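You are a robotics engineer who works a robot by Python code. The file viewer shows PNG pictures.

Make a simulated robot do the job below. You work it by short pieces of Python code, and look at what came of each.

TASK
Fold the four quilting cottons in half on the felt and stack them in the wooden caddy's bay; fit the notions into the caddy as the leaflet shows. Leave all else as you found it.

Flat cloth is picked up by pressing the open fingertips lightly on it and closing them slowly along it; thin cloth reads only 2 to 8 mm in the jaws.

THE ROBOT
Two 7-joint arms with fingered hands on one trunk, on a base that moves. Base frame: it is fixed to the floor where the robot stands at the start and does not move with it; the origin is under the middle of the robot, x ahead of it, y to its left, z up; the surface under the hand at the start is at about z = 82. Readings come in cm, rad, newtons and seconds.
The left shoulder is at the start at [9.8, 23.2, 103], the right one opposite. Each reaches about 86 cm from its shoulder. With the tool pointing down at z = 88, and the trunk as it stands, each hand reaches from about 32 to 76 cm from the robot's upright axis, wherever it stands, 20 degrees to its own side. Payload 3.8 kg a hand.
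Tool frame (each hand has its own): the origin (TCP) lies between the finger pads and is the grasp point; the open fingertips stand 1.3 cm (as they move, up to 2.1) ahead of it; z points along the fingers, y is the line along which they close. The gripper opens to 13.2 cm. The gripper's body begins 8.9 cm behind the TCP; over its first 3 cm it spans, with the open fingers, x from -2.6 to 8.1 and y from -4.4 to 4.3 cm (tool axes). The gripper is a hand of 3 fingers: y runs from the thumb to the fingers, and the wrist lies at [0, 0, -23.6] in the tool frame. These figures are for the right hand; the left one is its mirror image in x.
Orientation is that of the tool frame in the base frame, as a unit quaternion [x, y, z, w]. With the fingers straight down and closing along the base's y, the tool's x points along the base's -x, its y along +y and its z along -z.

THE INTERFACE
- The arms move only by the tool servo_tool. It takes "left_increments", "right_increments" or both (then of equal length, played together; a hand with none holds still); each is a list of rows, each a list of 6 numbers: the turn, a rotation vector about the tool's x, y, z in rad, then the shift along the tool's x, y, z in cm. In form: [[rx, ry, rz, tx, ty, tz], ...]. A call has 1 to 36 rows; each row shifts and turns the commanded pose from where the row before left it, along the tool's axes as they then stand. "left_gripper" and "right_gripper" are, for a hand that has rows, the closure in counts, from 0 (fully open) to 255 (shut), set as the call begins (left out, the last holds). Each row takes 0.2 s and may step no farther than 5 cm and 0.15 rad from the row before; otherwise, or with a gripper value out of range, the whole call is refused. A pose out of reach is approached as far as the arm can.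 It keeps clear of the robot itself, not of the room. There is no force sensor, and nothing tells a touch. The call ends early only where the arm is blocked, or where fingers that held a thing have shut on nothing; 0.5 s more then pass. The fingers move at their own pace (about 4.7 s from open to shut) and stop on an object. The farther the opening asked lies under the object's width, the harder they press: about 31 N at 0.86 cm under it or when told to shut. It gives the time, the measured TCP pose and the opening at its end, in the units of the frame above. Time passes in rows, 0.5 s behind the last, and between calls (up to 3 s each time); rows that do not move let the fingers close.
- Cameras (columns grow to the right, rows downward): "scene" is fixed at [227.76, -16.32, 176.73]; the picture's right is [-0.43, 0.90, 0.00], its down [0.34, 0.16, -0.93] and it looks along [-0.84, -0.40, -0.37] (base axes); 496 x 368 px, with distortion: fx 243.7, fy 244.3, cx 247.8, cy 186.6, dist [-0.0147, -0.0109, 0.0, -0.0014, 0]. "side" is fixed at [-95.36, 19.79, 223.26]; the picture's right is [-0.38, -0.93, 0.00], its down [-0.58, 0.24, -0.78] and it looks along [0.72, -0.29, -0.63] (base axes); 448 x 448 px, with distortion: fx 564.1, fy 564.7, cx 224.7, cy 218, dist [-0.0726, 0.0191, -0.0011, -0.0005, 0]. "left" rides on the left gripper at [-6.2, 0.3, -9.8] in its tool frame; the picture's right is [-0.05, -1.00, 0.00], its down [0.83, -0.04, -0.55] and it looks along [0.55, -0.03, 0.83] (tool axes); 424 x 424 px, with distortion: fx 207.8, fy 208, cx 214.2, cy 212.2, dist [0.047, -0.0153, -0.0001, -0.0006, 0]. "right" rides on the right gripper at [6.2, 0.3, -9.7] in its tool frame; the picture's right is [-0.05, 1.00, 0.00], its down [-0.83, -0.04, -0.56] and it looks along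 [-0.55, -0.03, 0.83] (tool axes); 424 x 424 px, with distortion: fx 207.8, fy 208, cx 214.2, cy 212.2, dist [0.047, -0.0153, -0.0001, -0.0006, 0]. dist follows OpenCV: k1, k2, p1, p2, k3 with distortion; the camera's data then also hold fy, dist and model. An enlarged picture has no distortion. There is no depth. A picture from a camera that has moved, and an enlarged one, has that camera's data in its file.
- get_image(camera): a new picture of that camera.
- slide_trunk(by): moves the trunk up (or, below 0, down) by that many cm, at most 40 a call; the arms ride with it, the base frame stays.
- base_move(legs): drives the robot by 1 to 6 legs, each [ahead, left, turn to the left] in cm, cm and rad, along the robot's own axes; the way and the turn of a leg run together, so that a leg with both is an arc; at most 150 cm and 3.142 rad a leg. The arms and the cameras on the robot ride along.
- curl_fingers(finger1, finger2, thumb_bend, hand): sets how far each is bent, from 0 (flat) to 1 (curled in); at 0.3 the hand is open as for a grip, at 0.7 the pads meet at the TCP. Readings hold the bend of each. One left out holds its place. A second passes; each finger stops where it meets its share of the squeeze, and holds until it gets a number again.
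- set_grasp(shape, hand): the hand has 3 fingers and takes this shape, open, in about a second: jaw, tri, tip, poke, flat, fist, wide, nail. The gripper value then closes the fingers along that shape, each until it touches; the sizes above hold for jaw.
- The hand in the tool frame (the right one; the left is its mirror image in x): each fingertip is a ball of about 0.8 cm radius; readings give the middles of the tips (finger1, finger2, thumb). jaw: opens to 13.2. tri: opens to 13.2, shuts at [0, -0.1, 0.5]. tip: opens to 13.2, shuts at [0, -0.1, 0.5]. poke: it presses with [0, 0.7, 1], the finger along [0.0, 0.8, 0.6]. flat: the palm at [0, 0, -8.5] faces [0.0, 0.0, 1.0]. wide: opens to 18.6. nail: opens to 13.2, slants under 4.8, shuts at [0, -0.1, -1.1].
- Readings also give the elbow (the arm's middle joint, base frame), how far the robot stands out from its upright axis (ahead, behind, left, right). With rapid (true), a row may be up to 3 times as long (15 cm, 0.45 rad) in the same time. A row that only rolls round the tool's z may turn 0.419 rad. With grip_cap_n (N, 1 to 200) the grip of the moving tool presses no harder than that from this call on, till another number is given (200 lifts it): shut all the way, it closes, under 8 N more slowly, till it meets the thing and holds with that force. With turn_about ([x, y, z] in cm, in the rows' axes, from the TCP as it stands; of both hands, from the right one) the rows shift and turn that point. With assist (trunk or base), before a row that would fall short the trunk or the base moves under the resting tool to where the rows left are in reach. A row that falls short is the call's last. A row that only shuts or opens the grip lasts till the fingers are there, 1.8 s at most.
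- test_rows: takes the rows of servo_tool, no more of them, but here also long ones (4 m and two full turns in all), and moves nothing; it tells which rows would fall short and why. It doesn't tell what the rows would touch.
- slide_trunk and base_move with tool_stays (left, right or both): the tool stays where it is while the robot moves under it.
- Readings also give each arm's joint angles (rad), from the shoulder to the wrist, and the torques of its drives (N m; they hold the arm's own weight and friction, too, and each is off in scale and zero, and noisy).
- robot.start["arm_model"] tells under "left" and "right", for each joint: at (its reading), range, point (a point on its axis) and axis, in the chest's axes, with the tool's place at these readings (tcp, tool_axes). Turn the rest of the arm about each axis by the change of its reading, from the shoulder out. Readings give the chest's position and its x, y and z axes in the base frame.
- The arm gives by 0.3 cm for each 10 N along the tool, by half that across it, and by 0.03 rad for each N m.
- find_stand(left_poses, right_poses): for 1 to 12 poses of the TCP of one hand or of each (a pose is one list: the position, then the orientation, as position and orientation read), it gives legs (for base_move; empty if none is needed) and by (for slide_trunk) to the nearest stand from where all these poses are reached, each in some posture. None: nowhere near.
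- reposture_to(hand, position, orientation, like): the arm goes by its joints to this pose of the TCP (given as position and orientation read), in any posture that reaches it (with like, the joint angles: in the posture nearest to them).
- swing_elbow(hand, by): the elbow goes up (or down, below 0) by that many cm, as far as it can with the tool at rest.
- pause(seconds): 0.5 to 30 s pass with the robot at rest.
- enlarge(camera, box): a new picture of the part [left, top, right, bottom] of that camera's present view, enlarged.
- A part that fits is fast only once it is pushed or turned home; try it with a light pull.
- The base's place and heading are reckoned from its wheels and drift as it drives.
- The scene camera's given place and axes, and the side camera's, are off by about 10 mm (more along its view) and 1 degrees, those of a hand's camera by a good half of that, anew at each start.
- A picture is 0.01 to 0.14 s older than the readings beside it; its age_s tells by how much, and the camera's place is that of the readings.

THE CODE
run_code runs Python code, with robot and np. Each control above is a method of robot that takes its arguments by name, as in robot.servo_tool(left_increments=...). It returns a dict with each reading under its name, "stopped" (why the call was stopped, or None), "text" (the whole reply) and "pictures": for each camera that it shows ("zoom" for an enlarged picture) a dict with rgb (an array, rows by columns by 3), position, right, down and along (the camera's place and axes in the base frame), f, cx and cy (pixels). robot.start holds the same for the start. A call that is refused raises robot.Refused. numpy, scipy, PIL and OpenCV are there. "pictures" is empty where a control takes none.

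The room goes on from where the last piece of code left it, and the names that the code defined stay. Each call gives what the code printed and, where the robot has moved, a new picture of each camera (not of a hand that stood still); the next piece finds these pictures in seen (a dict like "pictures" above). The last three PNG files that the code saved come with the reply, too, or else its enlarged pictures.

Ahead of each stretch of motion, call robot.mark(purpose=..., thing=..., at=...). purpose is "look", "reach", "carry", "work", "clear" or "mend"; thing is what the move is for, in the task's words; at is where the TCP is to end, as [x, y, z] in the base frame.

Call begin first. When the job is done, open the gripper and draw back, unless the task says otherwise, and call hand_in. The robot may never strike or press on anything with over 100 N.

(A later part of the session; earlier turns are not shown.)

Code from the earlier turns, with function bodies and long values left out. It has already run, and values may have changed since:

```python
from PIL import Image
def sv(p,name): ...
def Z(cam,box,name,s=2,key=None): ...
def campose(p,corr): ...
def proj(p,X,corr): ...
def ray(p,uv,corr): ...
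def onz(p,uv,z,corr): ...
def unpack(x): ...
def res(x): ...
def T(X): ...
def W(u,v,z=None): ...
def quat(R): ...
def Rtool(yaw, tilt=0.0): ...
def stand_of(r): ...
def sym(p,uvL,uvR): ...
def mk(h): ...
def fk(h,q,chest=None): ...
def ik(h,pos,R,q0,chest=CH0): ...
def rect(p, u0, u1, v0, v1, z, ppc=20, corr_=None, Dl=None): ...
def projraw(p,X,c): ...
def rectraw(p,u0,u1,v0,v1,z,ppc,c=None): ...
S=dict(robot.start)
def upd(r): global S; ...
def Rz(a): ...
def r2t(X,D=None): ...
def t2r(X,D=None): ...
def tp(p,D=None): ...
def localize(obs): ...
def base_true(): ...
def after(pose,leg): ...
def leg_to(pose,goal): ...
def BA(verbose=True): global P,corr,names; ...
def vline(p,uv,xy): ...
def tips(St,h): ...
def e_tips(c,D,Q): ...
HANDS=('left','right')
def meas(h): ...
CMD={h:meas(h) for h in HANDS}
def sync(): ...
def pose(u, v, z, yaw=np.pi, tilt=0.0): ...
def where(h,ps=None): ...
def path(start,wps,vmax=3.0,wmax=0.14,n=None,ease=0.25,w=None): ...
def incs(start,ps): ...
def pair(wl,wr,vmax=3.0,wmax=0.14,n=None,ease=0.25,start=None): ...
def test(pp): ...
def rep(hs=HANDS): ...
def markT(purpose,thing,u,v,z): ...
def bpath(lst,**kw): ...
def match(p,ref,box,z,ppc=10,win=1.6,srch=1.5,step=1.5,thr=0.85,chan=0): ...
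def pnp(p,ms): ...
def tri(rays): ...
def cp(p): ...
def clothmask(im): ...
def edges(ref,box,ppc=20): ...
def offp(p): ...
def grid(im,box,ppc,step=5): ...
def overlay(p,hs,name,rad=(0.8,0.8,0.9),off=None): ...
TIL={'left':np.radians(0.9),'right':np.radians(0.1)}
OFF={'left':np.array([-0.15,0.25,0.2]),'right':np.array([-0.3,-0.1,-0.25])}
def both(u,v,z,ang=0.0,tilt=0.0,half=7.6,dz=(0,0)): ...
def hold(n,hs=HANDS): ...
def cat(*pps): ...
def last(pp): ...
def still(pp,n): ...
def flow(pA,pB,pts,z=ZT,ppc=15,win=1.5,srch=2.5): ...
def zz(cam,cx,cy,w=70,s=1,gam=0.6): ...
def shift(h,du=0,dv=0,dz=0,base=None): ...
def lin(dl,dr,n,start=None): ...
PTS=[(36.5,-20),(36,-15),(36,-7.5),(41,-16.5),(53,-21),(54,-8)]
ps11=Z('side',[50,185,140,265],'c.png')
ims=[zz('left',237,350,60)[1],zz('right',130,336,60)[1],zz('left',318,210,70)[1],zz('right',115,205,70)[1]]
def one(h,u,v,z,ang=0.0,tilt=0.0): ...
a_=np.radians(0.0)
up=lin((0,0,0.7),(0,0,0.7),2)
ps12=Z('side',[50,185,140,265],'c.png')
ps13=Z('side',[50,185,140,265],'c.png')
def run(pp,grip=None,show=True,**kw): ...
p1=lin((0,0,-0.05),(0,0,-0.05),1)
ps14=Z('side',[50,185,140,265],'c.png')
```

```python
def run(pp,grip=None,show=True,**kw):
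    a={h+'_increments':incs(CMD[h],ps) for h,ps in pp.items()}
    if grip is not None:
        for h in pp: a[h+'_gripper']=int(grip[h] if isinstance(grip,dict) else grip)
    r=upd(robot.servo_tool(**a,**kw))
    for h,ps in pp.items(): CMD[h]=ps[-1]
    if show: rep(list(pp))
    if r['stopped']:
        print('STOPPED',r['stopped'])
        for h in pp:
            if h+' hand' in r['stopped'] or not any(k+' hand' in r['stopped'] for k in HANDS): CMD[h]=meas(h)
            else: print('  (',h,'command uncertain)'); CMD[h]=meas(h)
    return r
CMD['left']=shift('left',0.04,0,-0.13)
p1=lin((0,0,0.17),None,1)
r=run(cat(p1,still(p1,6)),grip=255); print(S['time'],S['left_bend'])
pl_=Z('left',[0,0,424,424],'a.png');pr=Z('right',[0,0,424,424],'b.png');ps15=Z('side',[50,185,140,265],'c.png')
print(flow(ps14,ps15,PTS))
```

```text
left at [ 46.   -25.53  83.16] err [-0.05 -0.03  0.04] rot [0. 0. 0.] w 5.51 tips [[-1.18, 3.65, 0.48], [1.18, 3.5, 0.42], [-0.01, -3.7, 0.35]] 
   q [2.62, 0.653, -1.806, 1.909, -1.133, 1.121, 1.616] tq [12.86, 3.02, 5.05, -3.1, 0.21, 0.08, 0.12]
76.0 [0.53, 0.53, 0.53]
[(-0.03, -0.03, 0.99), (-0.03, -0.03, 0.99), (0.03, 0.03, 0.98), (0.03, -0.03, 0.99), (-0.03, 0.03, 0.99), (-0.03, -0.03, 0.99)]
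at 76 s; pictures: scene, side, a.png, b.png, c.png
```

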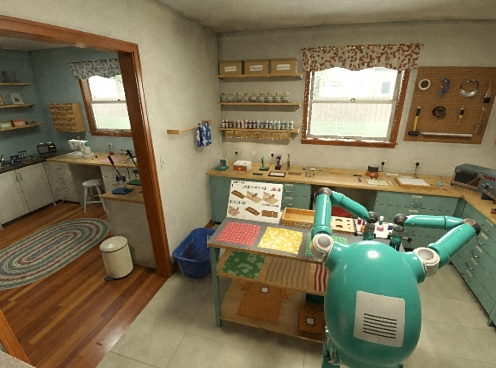

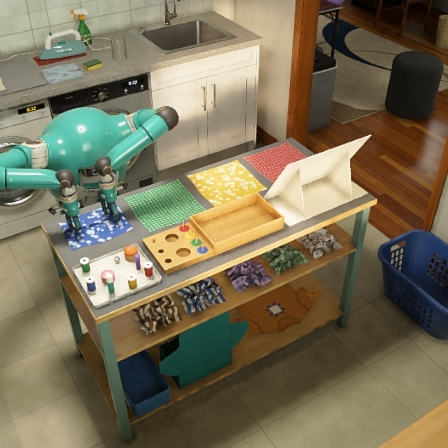

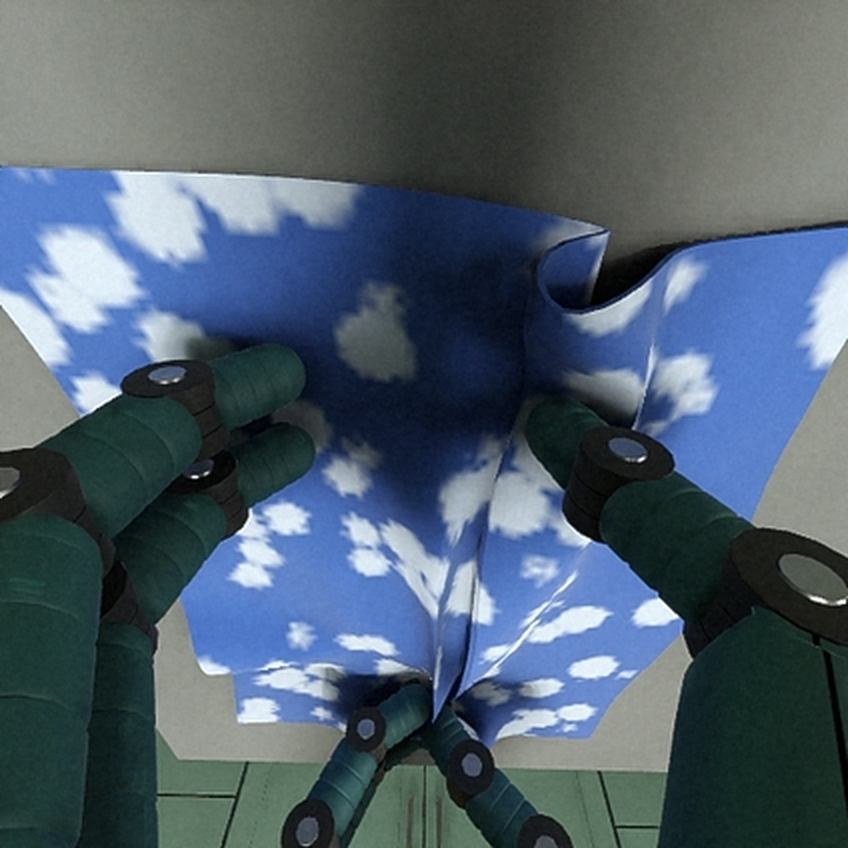

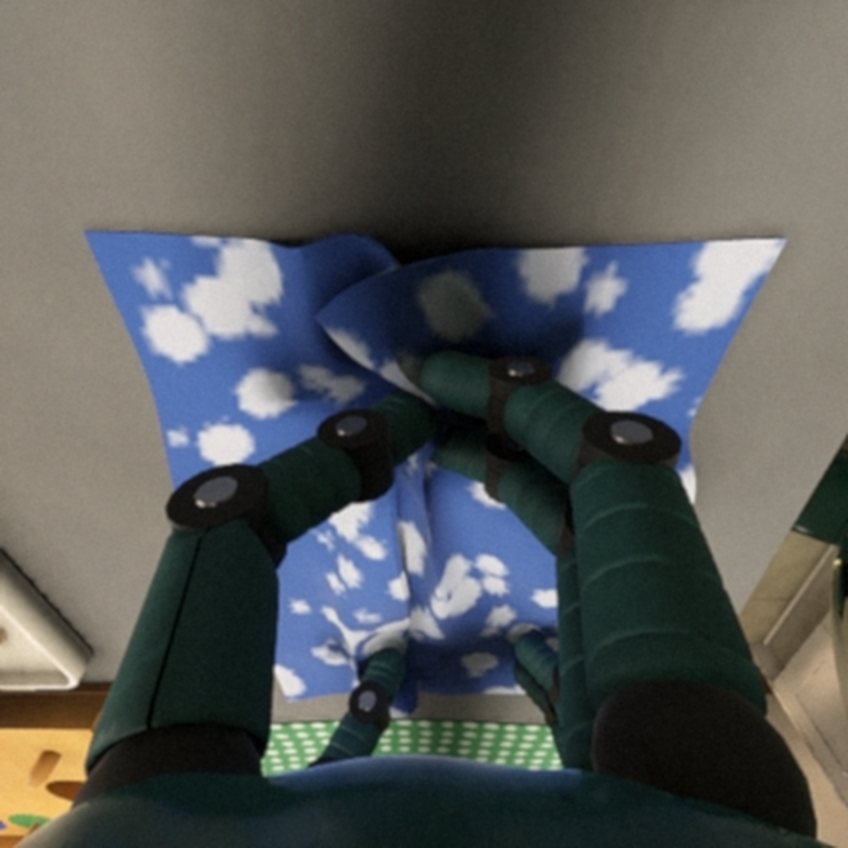

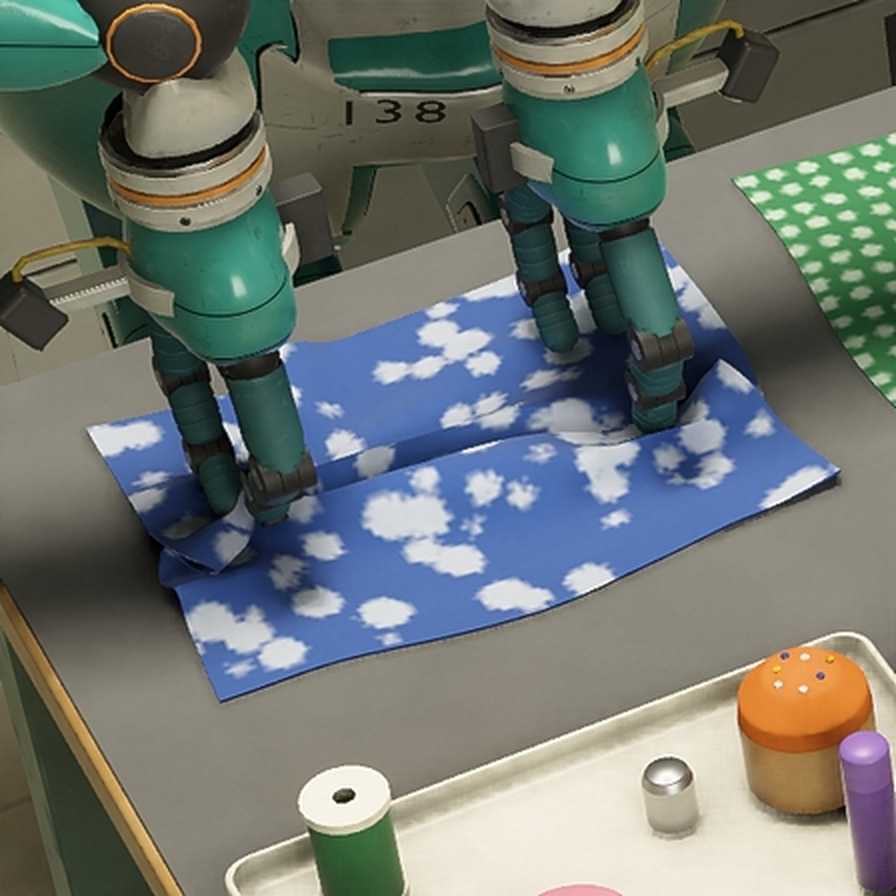

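```python
p1=lin((0,0,0.06),None,1)
r=run(cat(p1,still(p1,1)),grip=136); print(S['time'],S['left_bend'])
r=run(hold(10,['left']),grip=255); print(S['time'],S['left_bend'])
pl_=Z('left',[0,0,424,424],'a.png');pr=Z('right',[0,0,424,424],'b.png');ps16=Z('side',[50,185,140,265],'c.png')
print(flow(ps15,ps16,PTS))
```

```text
left at [ 46.03 -25.57  83.18] err [-0.01 -0.06  0.  ] rot [0. 0. 0.] w 6.19 tips [[-1.19, 4.09, 0.52], [1.1, 3.8, 0.42], [0.01, -3.88, 0.39]] 
   q [2.621, 0.654, -1.806, 1.909, -1.133, 1.122, 1.618] tq [13.17, 4.13, 5.15, -3.36, 0.09, 0.02, 0.11]
76.8 [0.5, 0.52, 0.51]
left at [ 46.02 -25.52  83.24] err [-0.03 -0.02  0.06] rot [-0.02  0.16  0.  ] w 0.0 tips [[-1.21, 0.4, 0.47], [1.16, 0.46, 0.62], [0.01, -0.63, 0.47]] 
   q [2.621, 0.654, -1.805, 1.909, -1.133, 1.122, 1.616] tq [12.94, 3.03, 4.56, -3.36, 0.21, 0.23, 0.07]
81.8 [0.72, 0.71, 0.7]
[(1.97, 1.83, 0.83), (1.1, -1.1, 0.93), (-0.03, -0.77, 0.9), (1.1, -0.63, 0.95), (-0.5, -0.23, 0.98), (-0.03, -0.03, 0.99)]
at 82 s; pictures: scene, left, side, a.png, b.png, c.png
```

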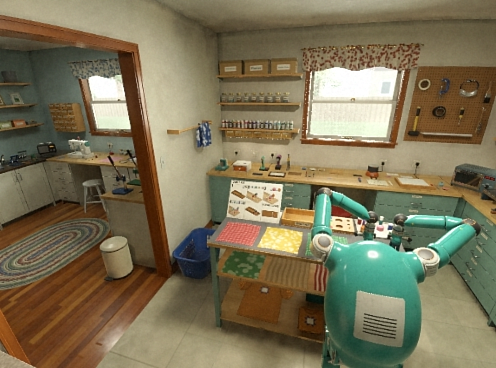

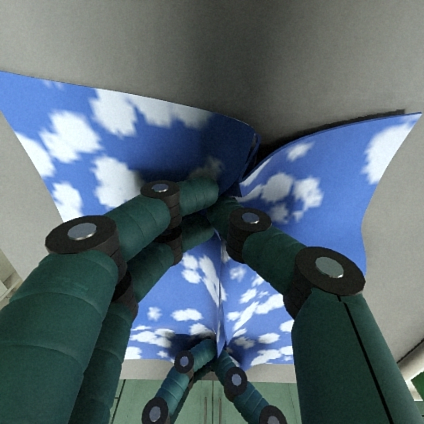

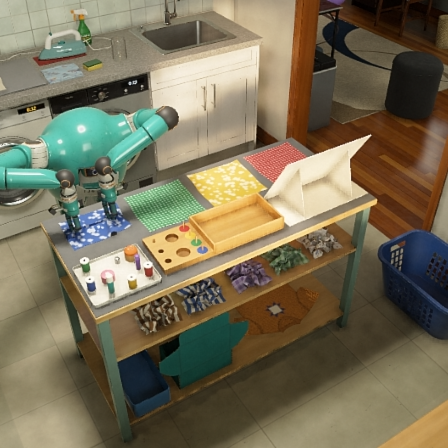

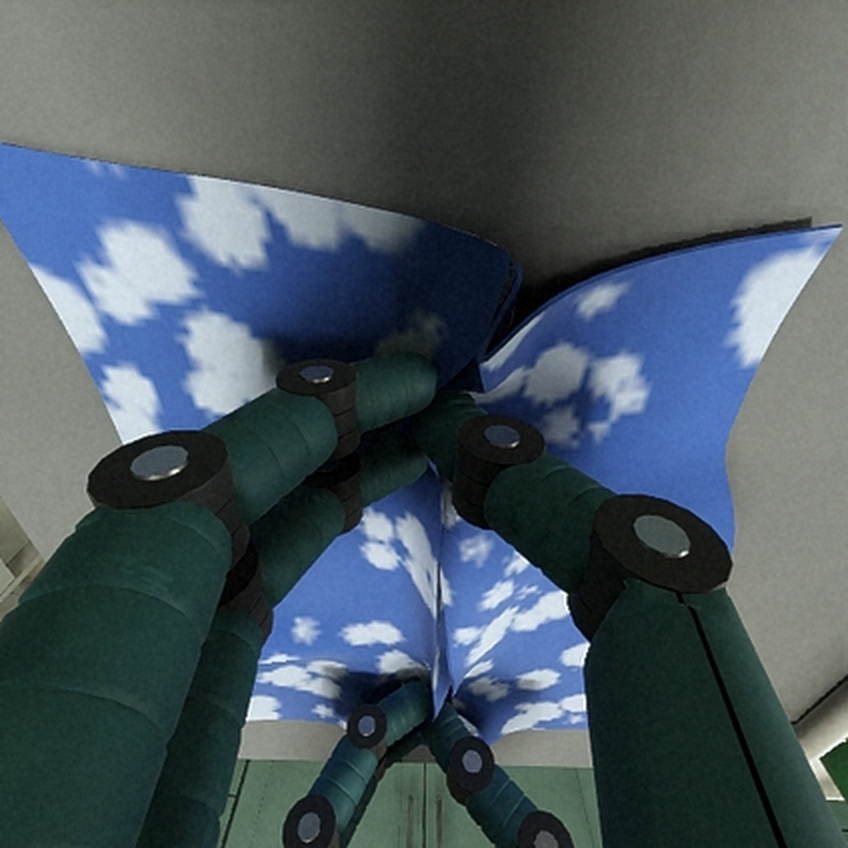

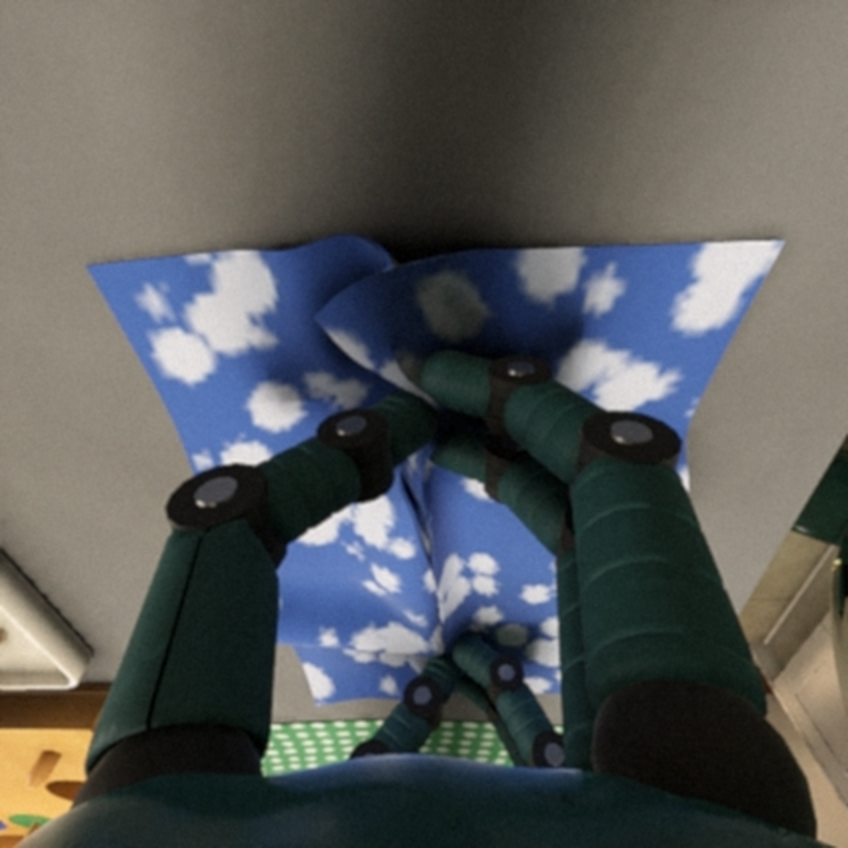

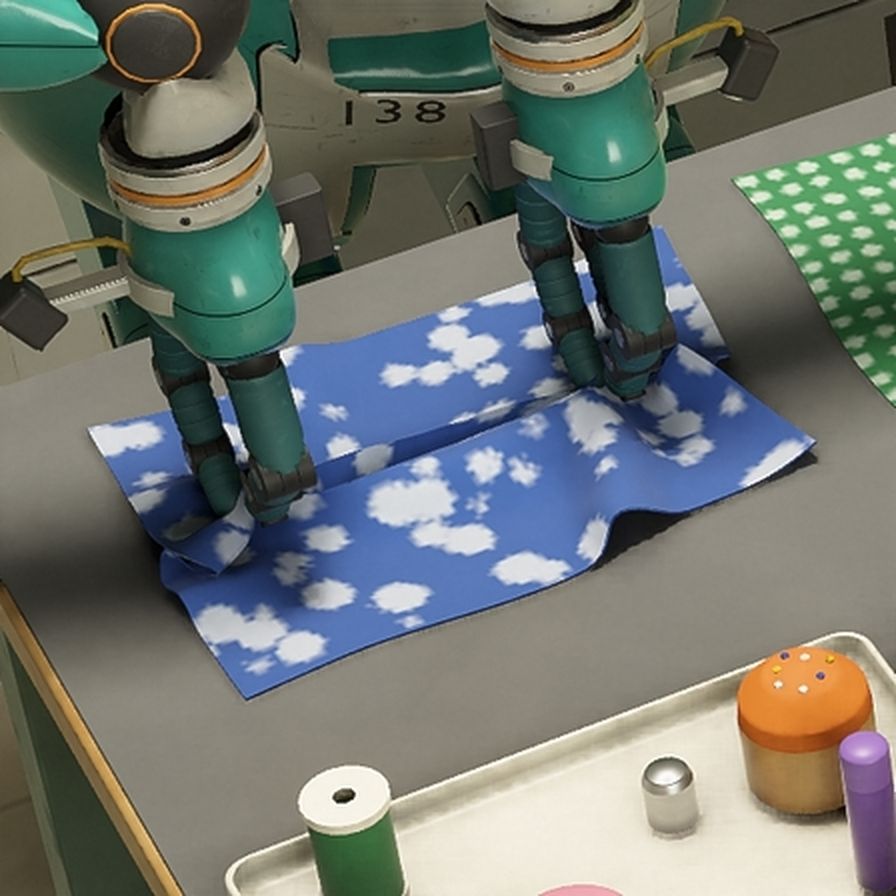

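```python
markT('work','blue quilting cotton',43.5,-17.7,88)
p1=pair([shift('left',-0.3,0,1.5),one('left',43.5,-25.3,88)],[shift('right',-0.2,0,1.5),one('right',43.5,-10.1,88)],vmax=0.8)
r=run(p1)
pl_=Z('left',[0,0,424,424],'a.png');pr=Z('right',[0,0,424,424],'b.png');ps17=Z('side',[50,180,140,260],'c.png')
```

```text
left at [ 43.54 -25.59  87.82] err [-0.1  -0.06  0.02] rot [-0.06  0.07  0.13] w 0.0 tips [[-1.21, 0.4, 0.47], [1.24, 0.39, 0.61], [0.0, -0.62, 0.41]] 
   q [2.66, 0.688, -1.756, 1.813, -1.066, 1.234, 1.518] tq [12.56, 3.5, 5.1, -3.85, 0.09, 0.0, 0.06]
right at [43.73 -9.98 88.23] err [-0.07 -0.   -0.02] rot [ 0.19 -0.08  0.13] w 0.75 tips [[1.15, 0.7, 0.25], [-1.16, 0.71, 0.25], [-0.04, -0.47, 0.02]] 
   q [2.412, 1.449, -1.585, 2.197, -1.222, 1.471, 1.218] tq [10.15, 0.95, 6.1, -1.35, 0.1, 0.06, 0.05]
at 84 s; pictures: scene, right, left, side, a.png, b.png, c.png
```

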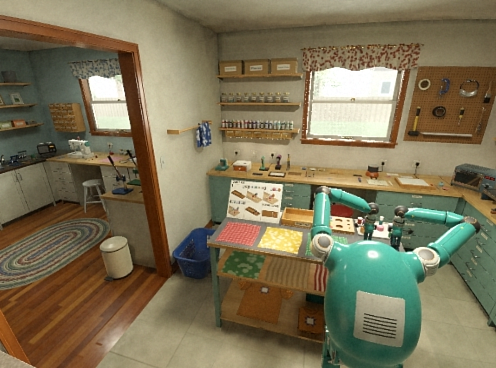

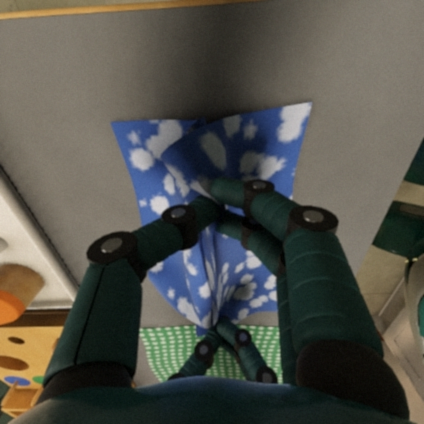

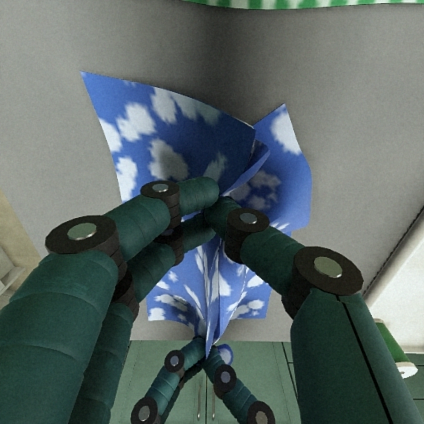

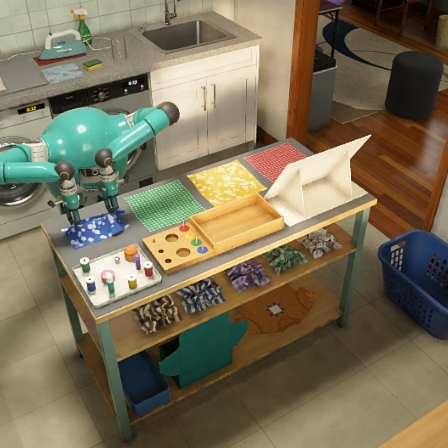

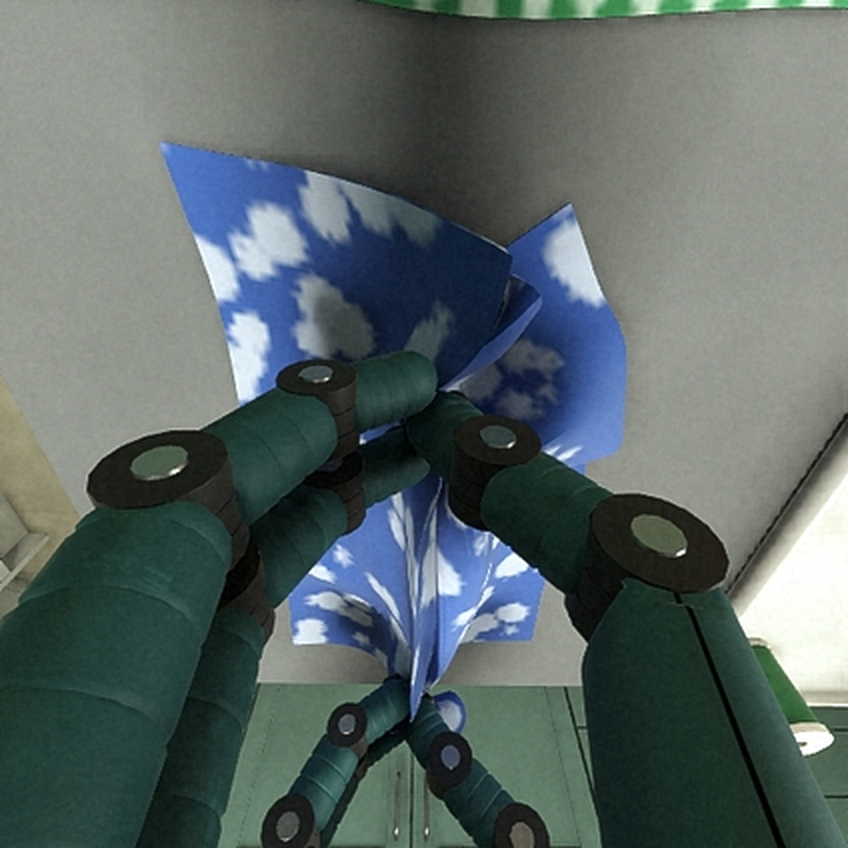

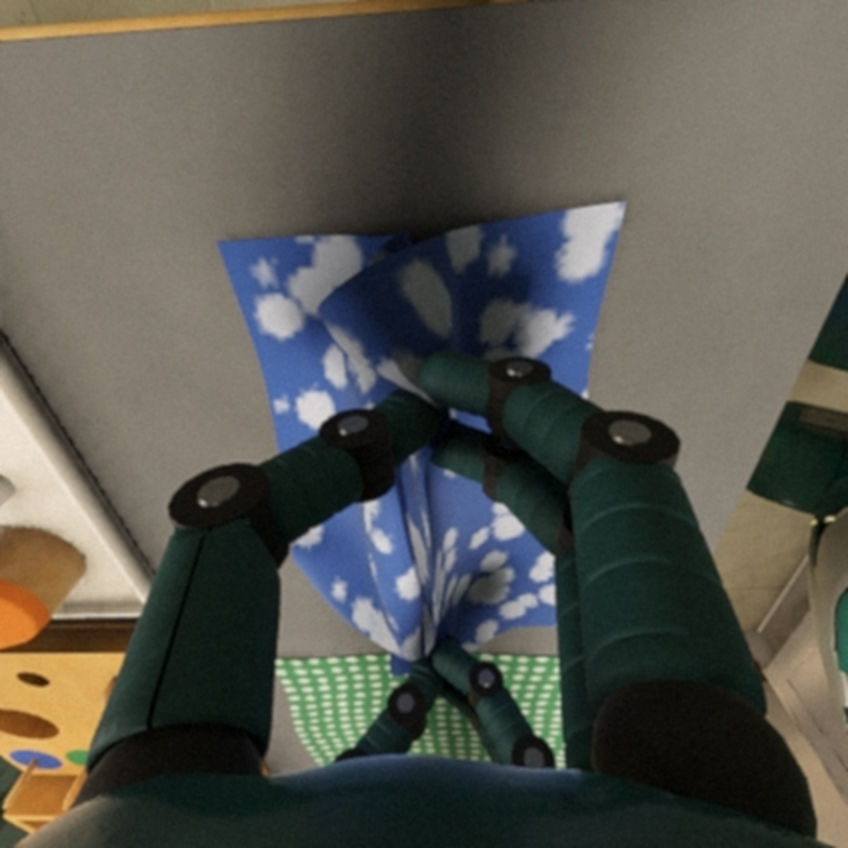

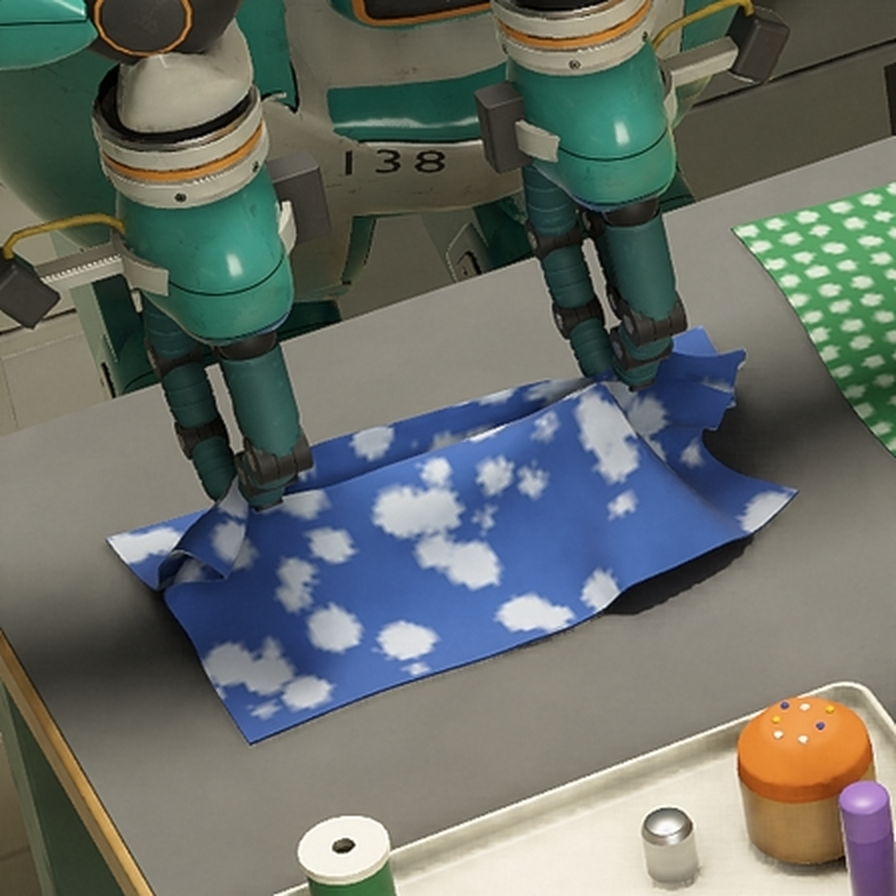

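```python
markT('work','blue quilting cotton',35,-17.7,94.5)
p1=pair([one('left',35,-25.3,94.5,0,0.05)],[one('right',35,-10.1,94.5,0,0.05)],vmax=1.5)
r=run(p1)
pl_=Z('left',[0,0,424,424],'a.png');pr=Z('right',[0,0,424,424],'b.png');ps17=Z('side',[50,180,140,260],'c.png')
```

```text
left at [ 35.03 -25.6   94.3 ] err [-0.11 -0.08  0.  ] rot [-0.03  0.15 -0.04] w 0.0 tips [[-1.21, 0.4, 0.47], [1.24, 0.39, 0.61], [0.0, -0.62, 0.41]] 
   q [2.665, 0.661, -1.717, 1.464, -1.038, 1.422, 1.26] tq [15.28, 3.57, 5.25, -3.65, -0.05, -0.01, 0.1]
right at [35.22 -9.98 94.68] err [-0.08  0.   -0.07] rot [-0.09 -0.2   0.06] w 0.73 tips [[1.15, 0.7, 0.25], [-1.16, 0.71, 0.25], [-0.04, -0.47, 0.02]] 
   q [2.478, 1.328, -1.559, 1.831, -1.19, 1.595, 1.016] tq [11.59, 0.74, 6.27, -1.32, -0.09, -0.01, 0.14]
at 88 s; pictures: scene, right, left, side, a.png, b.png, c.png
```

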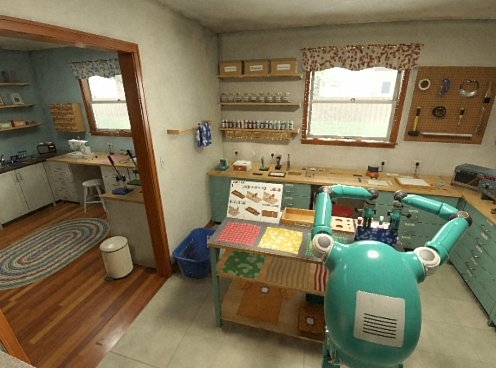

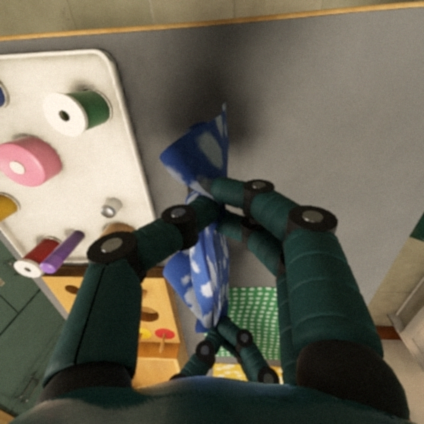

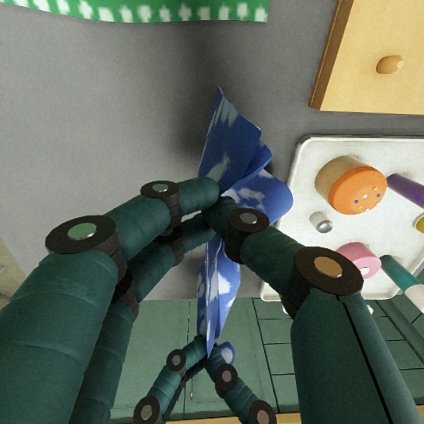

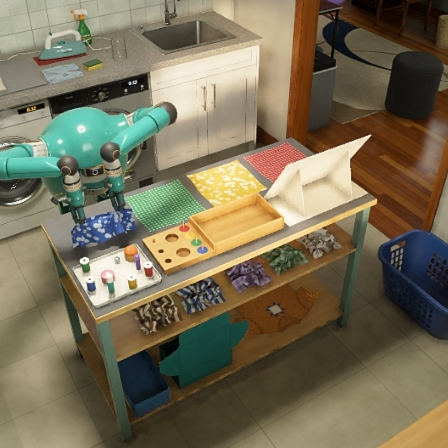

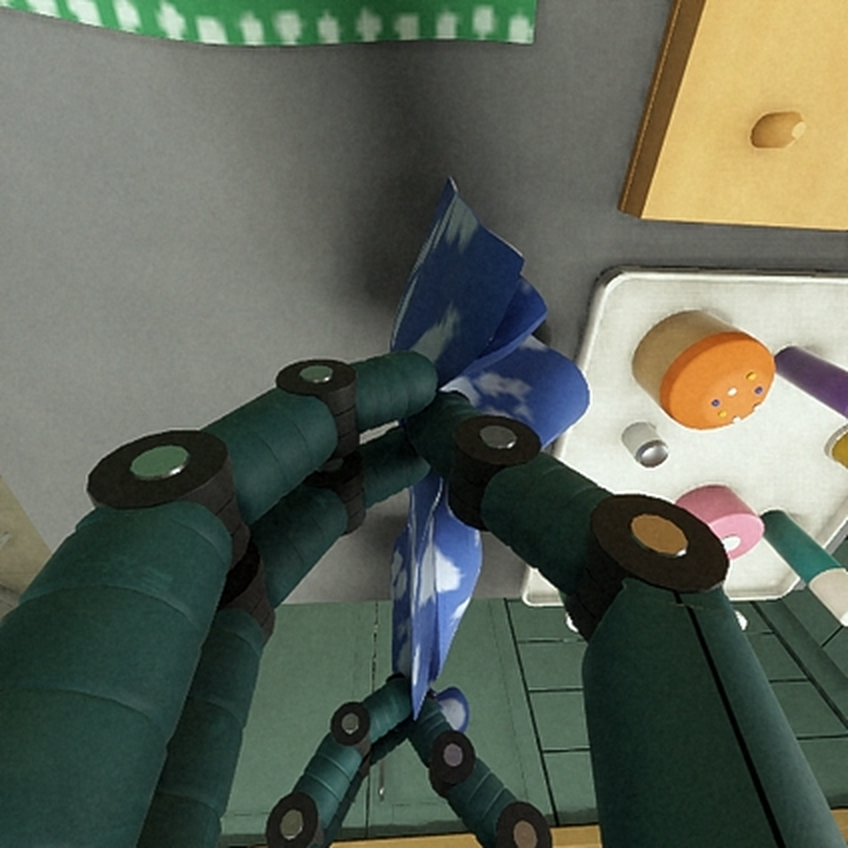

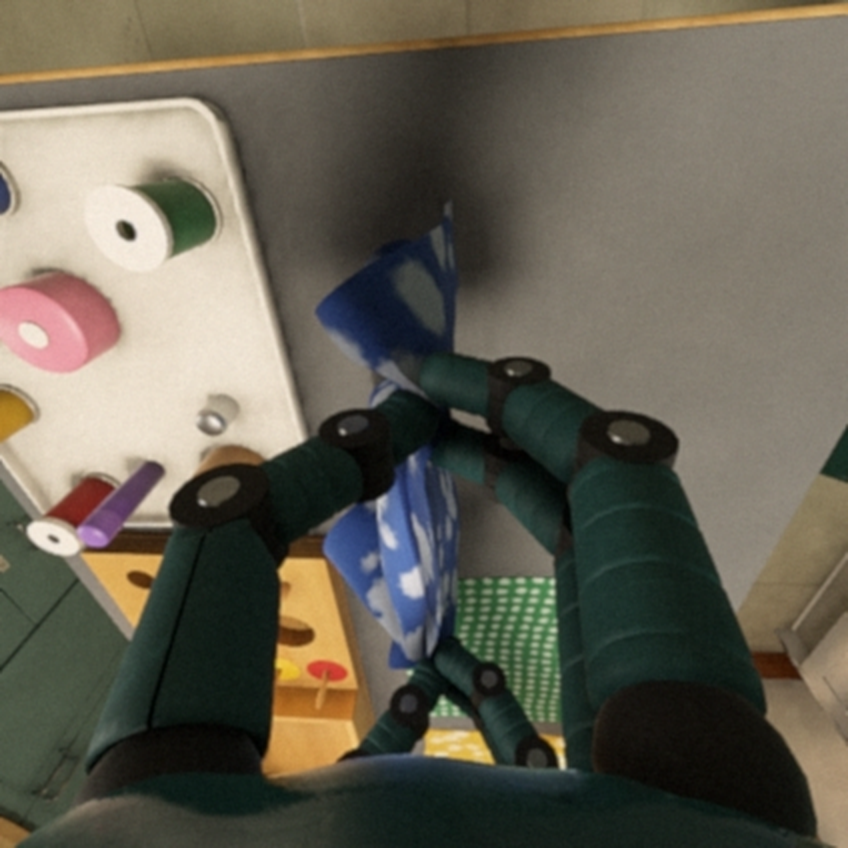

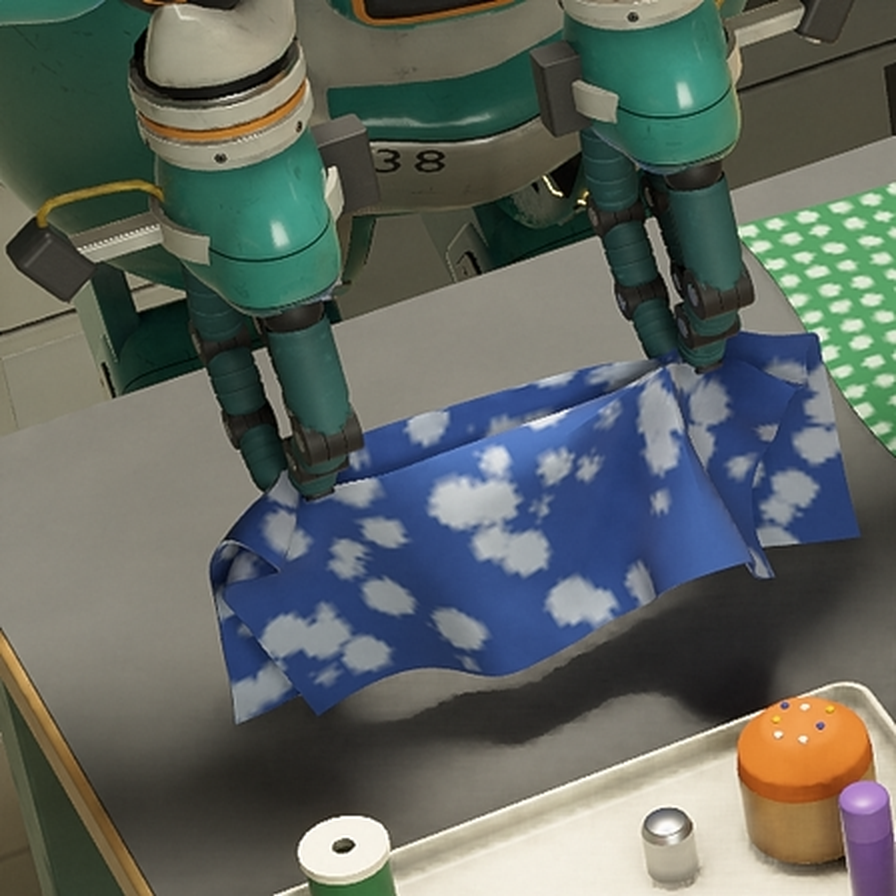

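```python
wp=[(36.0,92.3,0.08),(39.3,88.2,0.14),(44.5,84.2,0.2)]
p1=pair([one('left',u,-25.3,z,0,t) for u,z,t in wp],[one('right',u,-10.1,z,0,t) for u,z,t in wp],vmax=1.1)
t=test(p1); print(len(p1['left']),t)
if 'every row' in t:
    markT('work','blue quilting cotton',44.5,-17.7,84.2)
    r=run(p1)
pl_=Z('left',[0,0,424,424],'a.png');pr=Z('right',[0,0,424,424],'b.png');ps18=Z('side',[50,180,140,260],'c.png')
```

```text
19 every row is in reach
left fingertips at the last pose, as now bent (base frame): [[88.3, -6.7, 83.4], [87.7, -4.4, 83.3], [87.1, -5.8, 83.7]]
right fingertips at the last pose, as now bent (base frame): [[84.4, 10.8, 84.0], [85.0, 8.5, 84.0], [83.7, 9.4, 84.5]]
left at [ 44.58 -25.55  84.06] err [-0.07 -0.01  0.06] rot [-0.25  0.05 -0.09] w 0.0 tips [[-1.21, 0.4, 0.47], [1.24, 0.39, 0.61], [0.0, -0.59, 0.39]] 
   q [2.67, 0.642, -1.796, 2.012, -1.365, 1.133, 1.827] tq [11.86, 3.02, 4.75, -3.52, 0.0, 0.23, 0.13]
right at [44.78 -9.95 84.43] err [-0.03  0.05 -0.02] rot [-0.05 -0.36 -0.03] w 0.72 tips [[1.15, 0.7, 0.25], [-1.16, 0.71, 0.25], [-0.04, -0.47, 0.02]] 
   q [2.372, 1.508, -1.63, 2.435, -1.513, 1.335, 1.424] tq [8.19, 0.48, 5.36, -0.81, -0.01, 0.08, 0.07]
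at 92 s; pictures: scene, right, left, side, a.png, b.png, c.png
```

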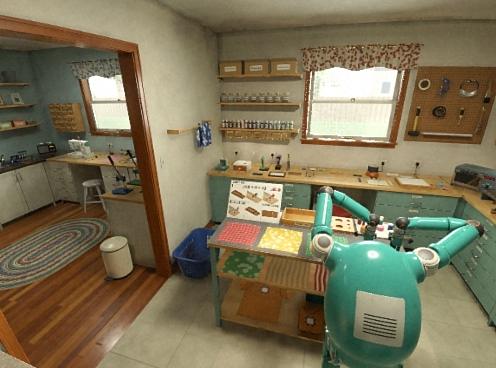

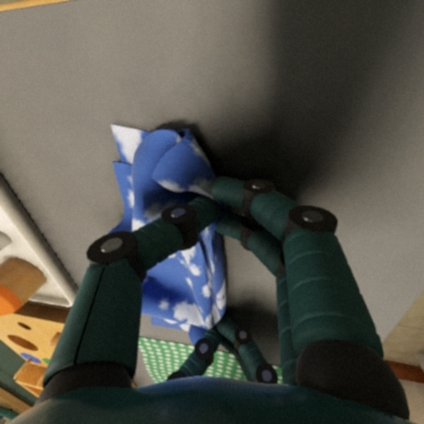

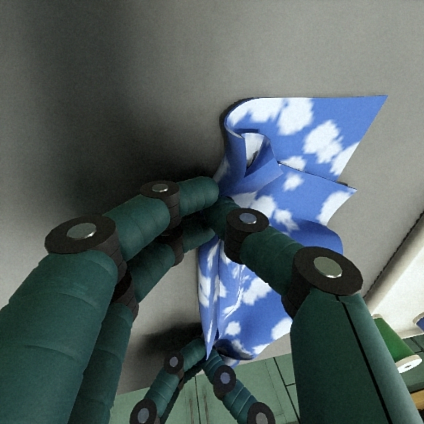

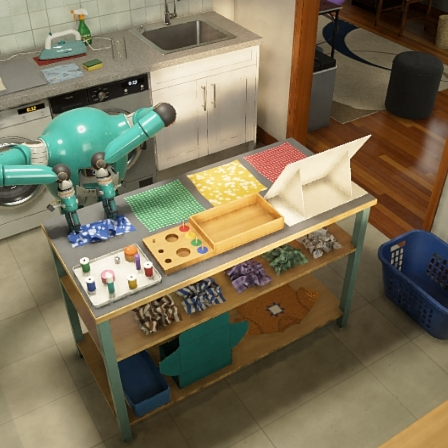

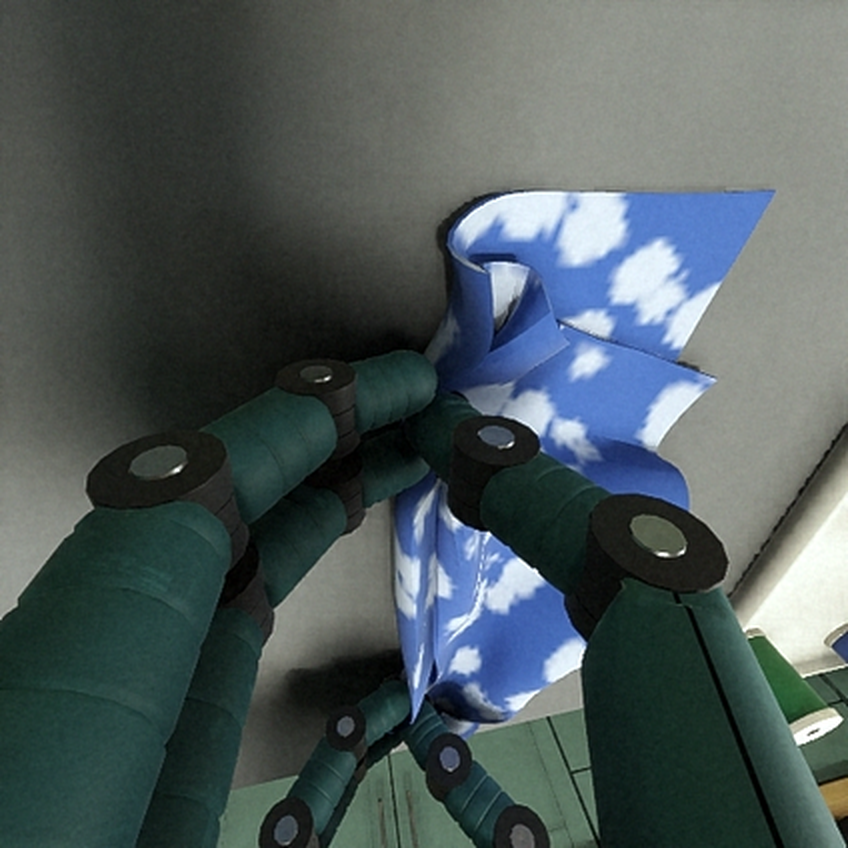

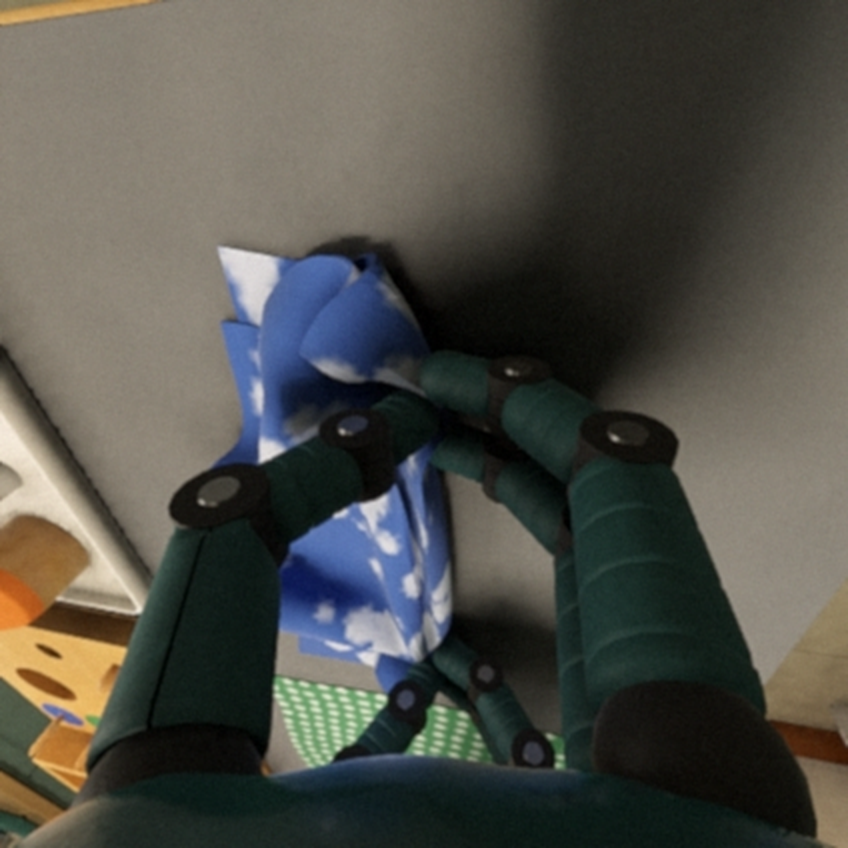

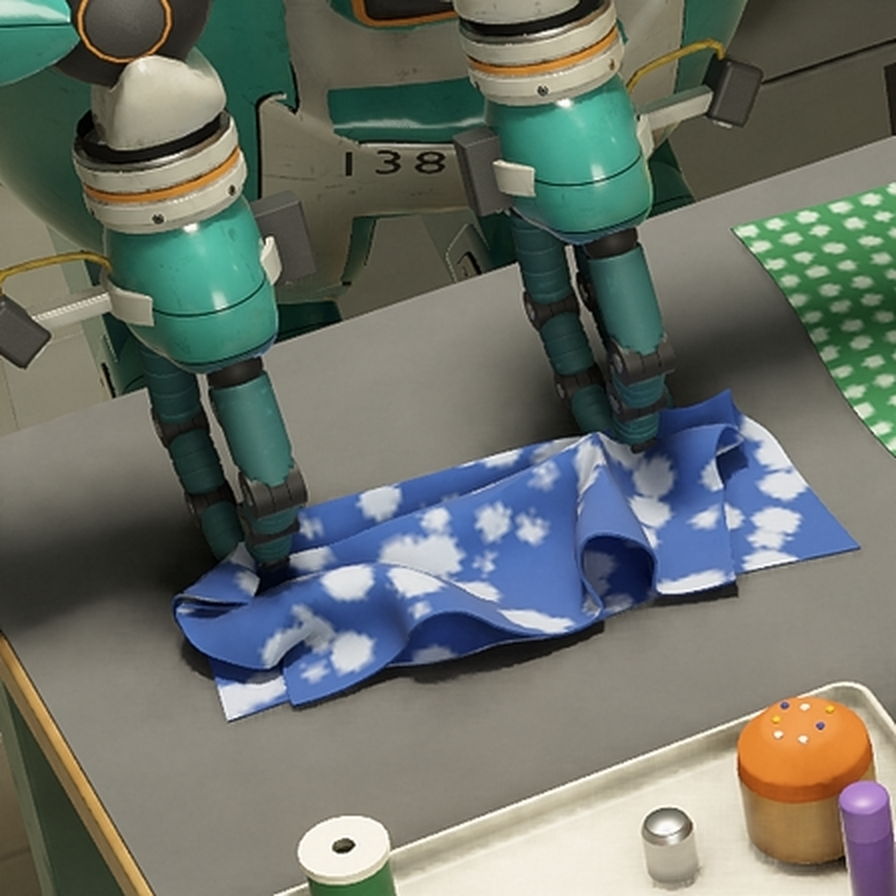

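```python
markT('clear','blue quilting cotton',46,-17.7,93)
p1=lin((1.0,0,0.4),(1.0,0,0.4),5)
r=run(p1,grip=190)
p2=pair([one('left',46.8,-25.3,87,0,0.1),one('left',45,-26.5,93,0,0.0)],[one('right',46.8,-10.1,87,0,0.1),one('right',45,-9,93,0,0.0)],vmax=1.5)
r=run(p2,grip=185)
pl_=Z('left',[0,0,424,424],'a.png');pr=Z('right',[0,0,424,424],'b.png');ps19=Z('side',[55,200,135,270],'c.png')
```

```text
left at [ 45.59 -25.56  84.4 ] err [-0.05 -0.02  0.  ] rot [-0.25  0.06 -0.  ] w 3.58 tips [[-1.13, 2.5, 0.49], [1.15, 2.48, 0.51], [-0.03, -2.77, 0.4]] 
   q [2.684, 0.642, -1.785, 2.039, -1.358, 1.138, 1.854] tq [12.58, 2.66, 5.13, -3.98, -0.01, 0.14, 0.0]
right at [45.78 -9.94 84.81] err [-0.03  0.05 -0.04] rot [-0.04 -0.35  0.13] w 3.41 tips [[1.16, 2.5, 0.42], [-1.29, 2.52, 0.44], [0.01, -2.6, 0.37]] 
   q [2.382, 1.522, -1.618, 2.468, -1.499, 1.346, 1.443] tq [8.74, 0.55, 5.68, -1.19, -0.1, 0.02, 0.14]
left at [ 45.08 -26.78  92.8 ] err [-0.06 -0.05  0.  ] rot [ 0.05 -0.16 -0.13] w 3.72 tips [[-1.29, 2.57, 0.46], [1.25, 2.61, 0.47], [-0.03, -2.77, 0.4]] 
   q [2.679, 0.761, -1.634, 1.838, -1.025, 1.367, 1.532] tq [12.41, 2.43, 5.02, -4.2, 0.03, 0.05, 0.15]
right at [45.27 -8.86 93.26] err [-0.04  0.03  0.01] rot [-0.16  0.04  0.13] w 3.58 tips [[1.23, 2.55, 0.51], [-1.27, 2.64, 0.51], [-0.03, -2.75, 0.43]] 
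   q [2.519, 1.511, -1.546, 2.192, -1.107, 1.574, 1.192] tq [8.35, -1.15, 5.64, -1.97, -0.02, -0.01, 0.05]
at 96 s; pictures: scene, right, left, side, a.png, b.png, c.png
```

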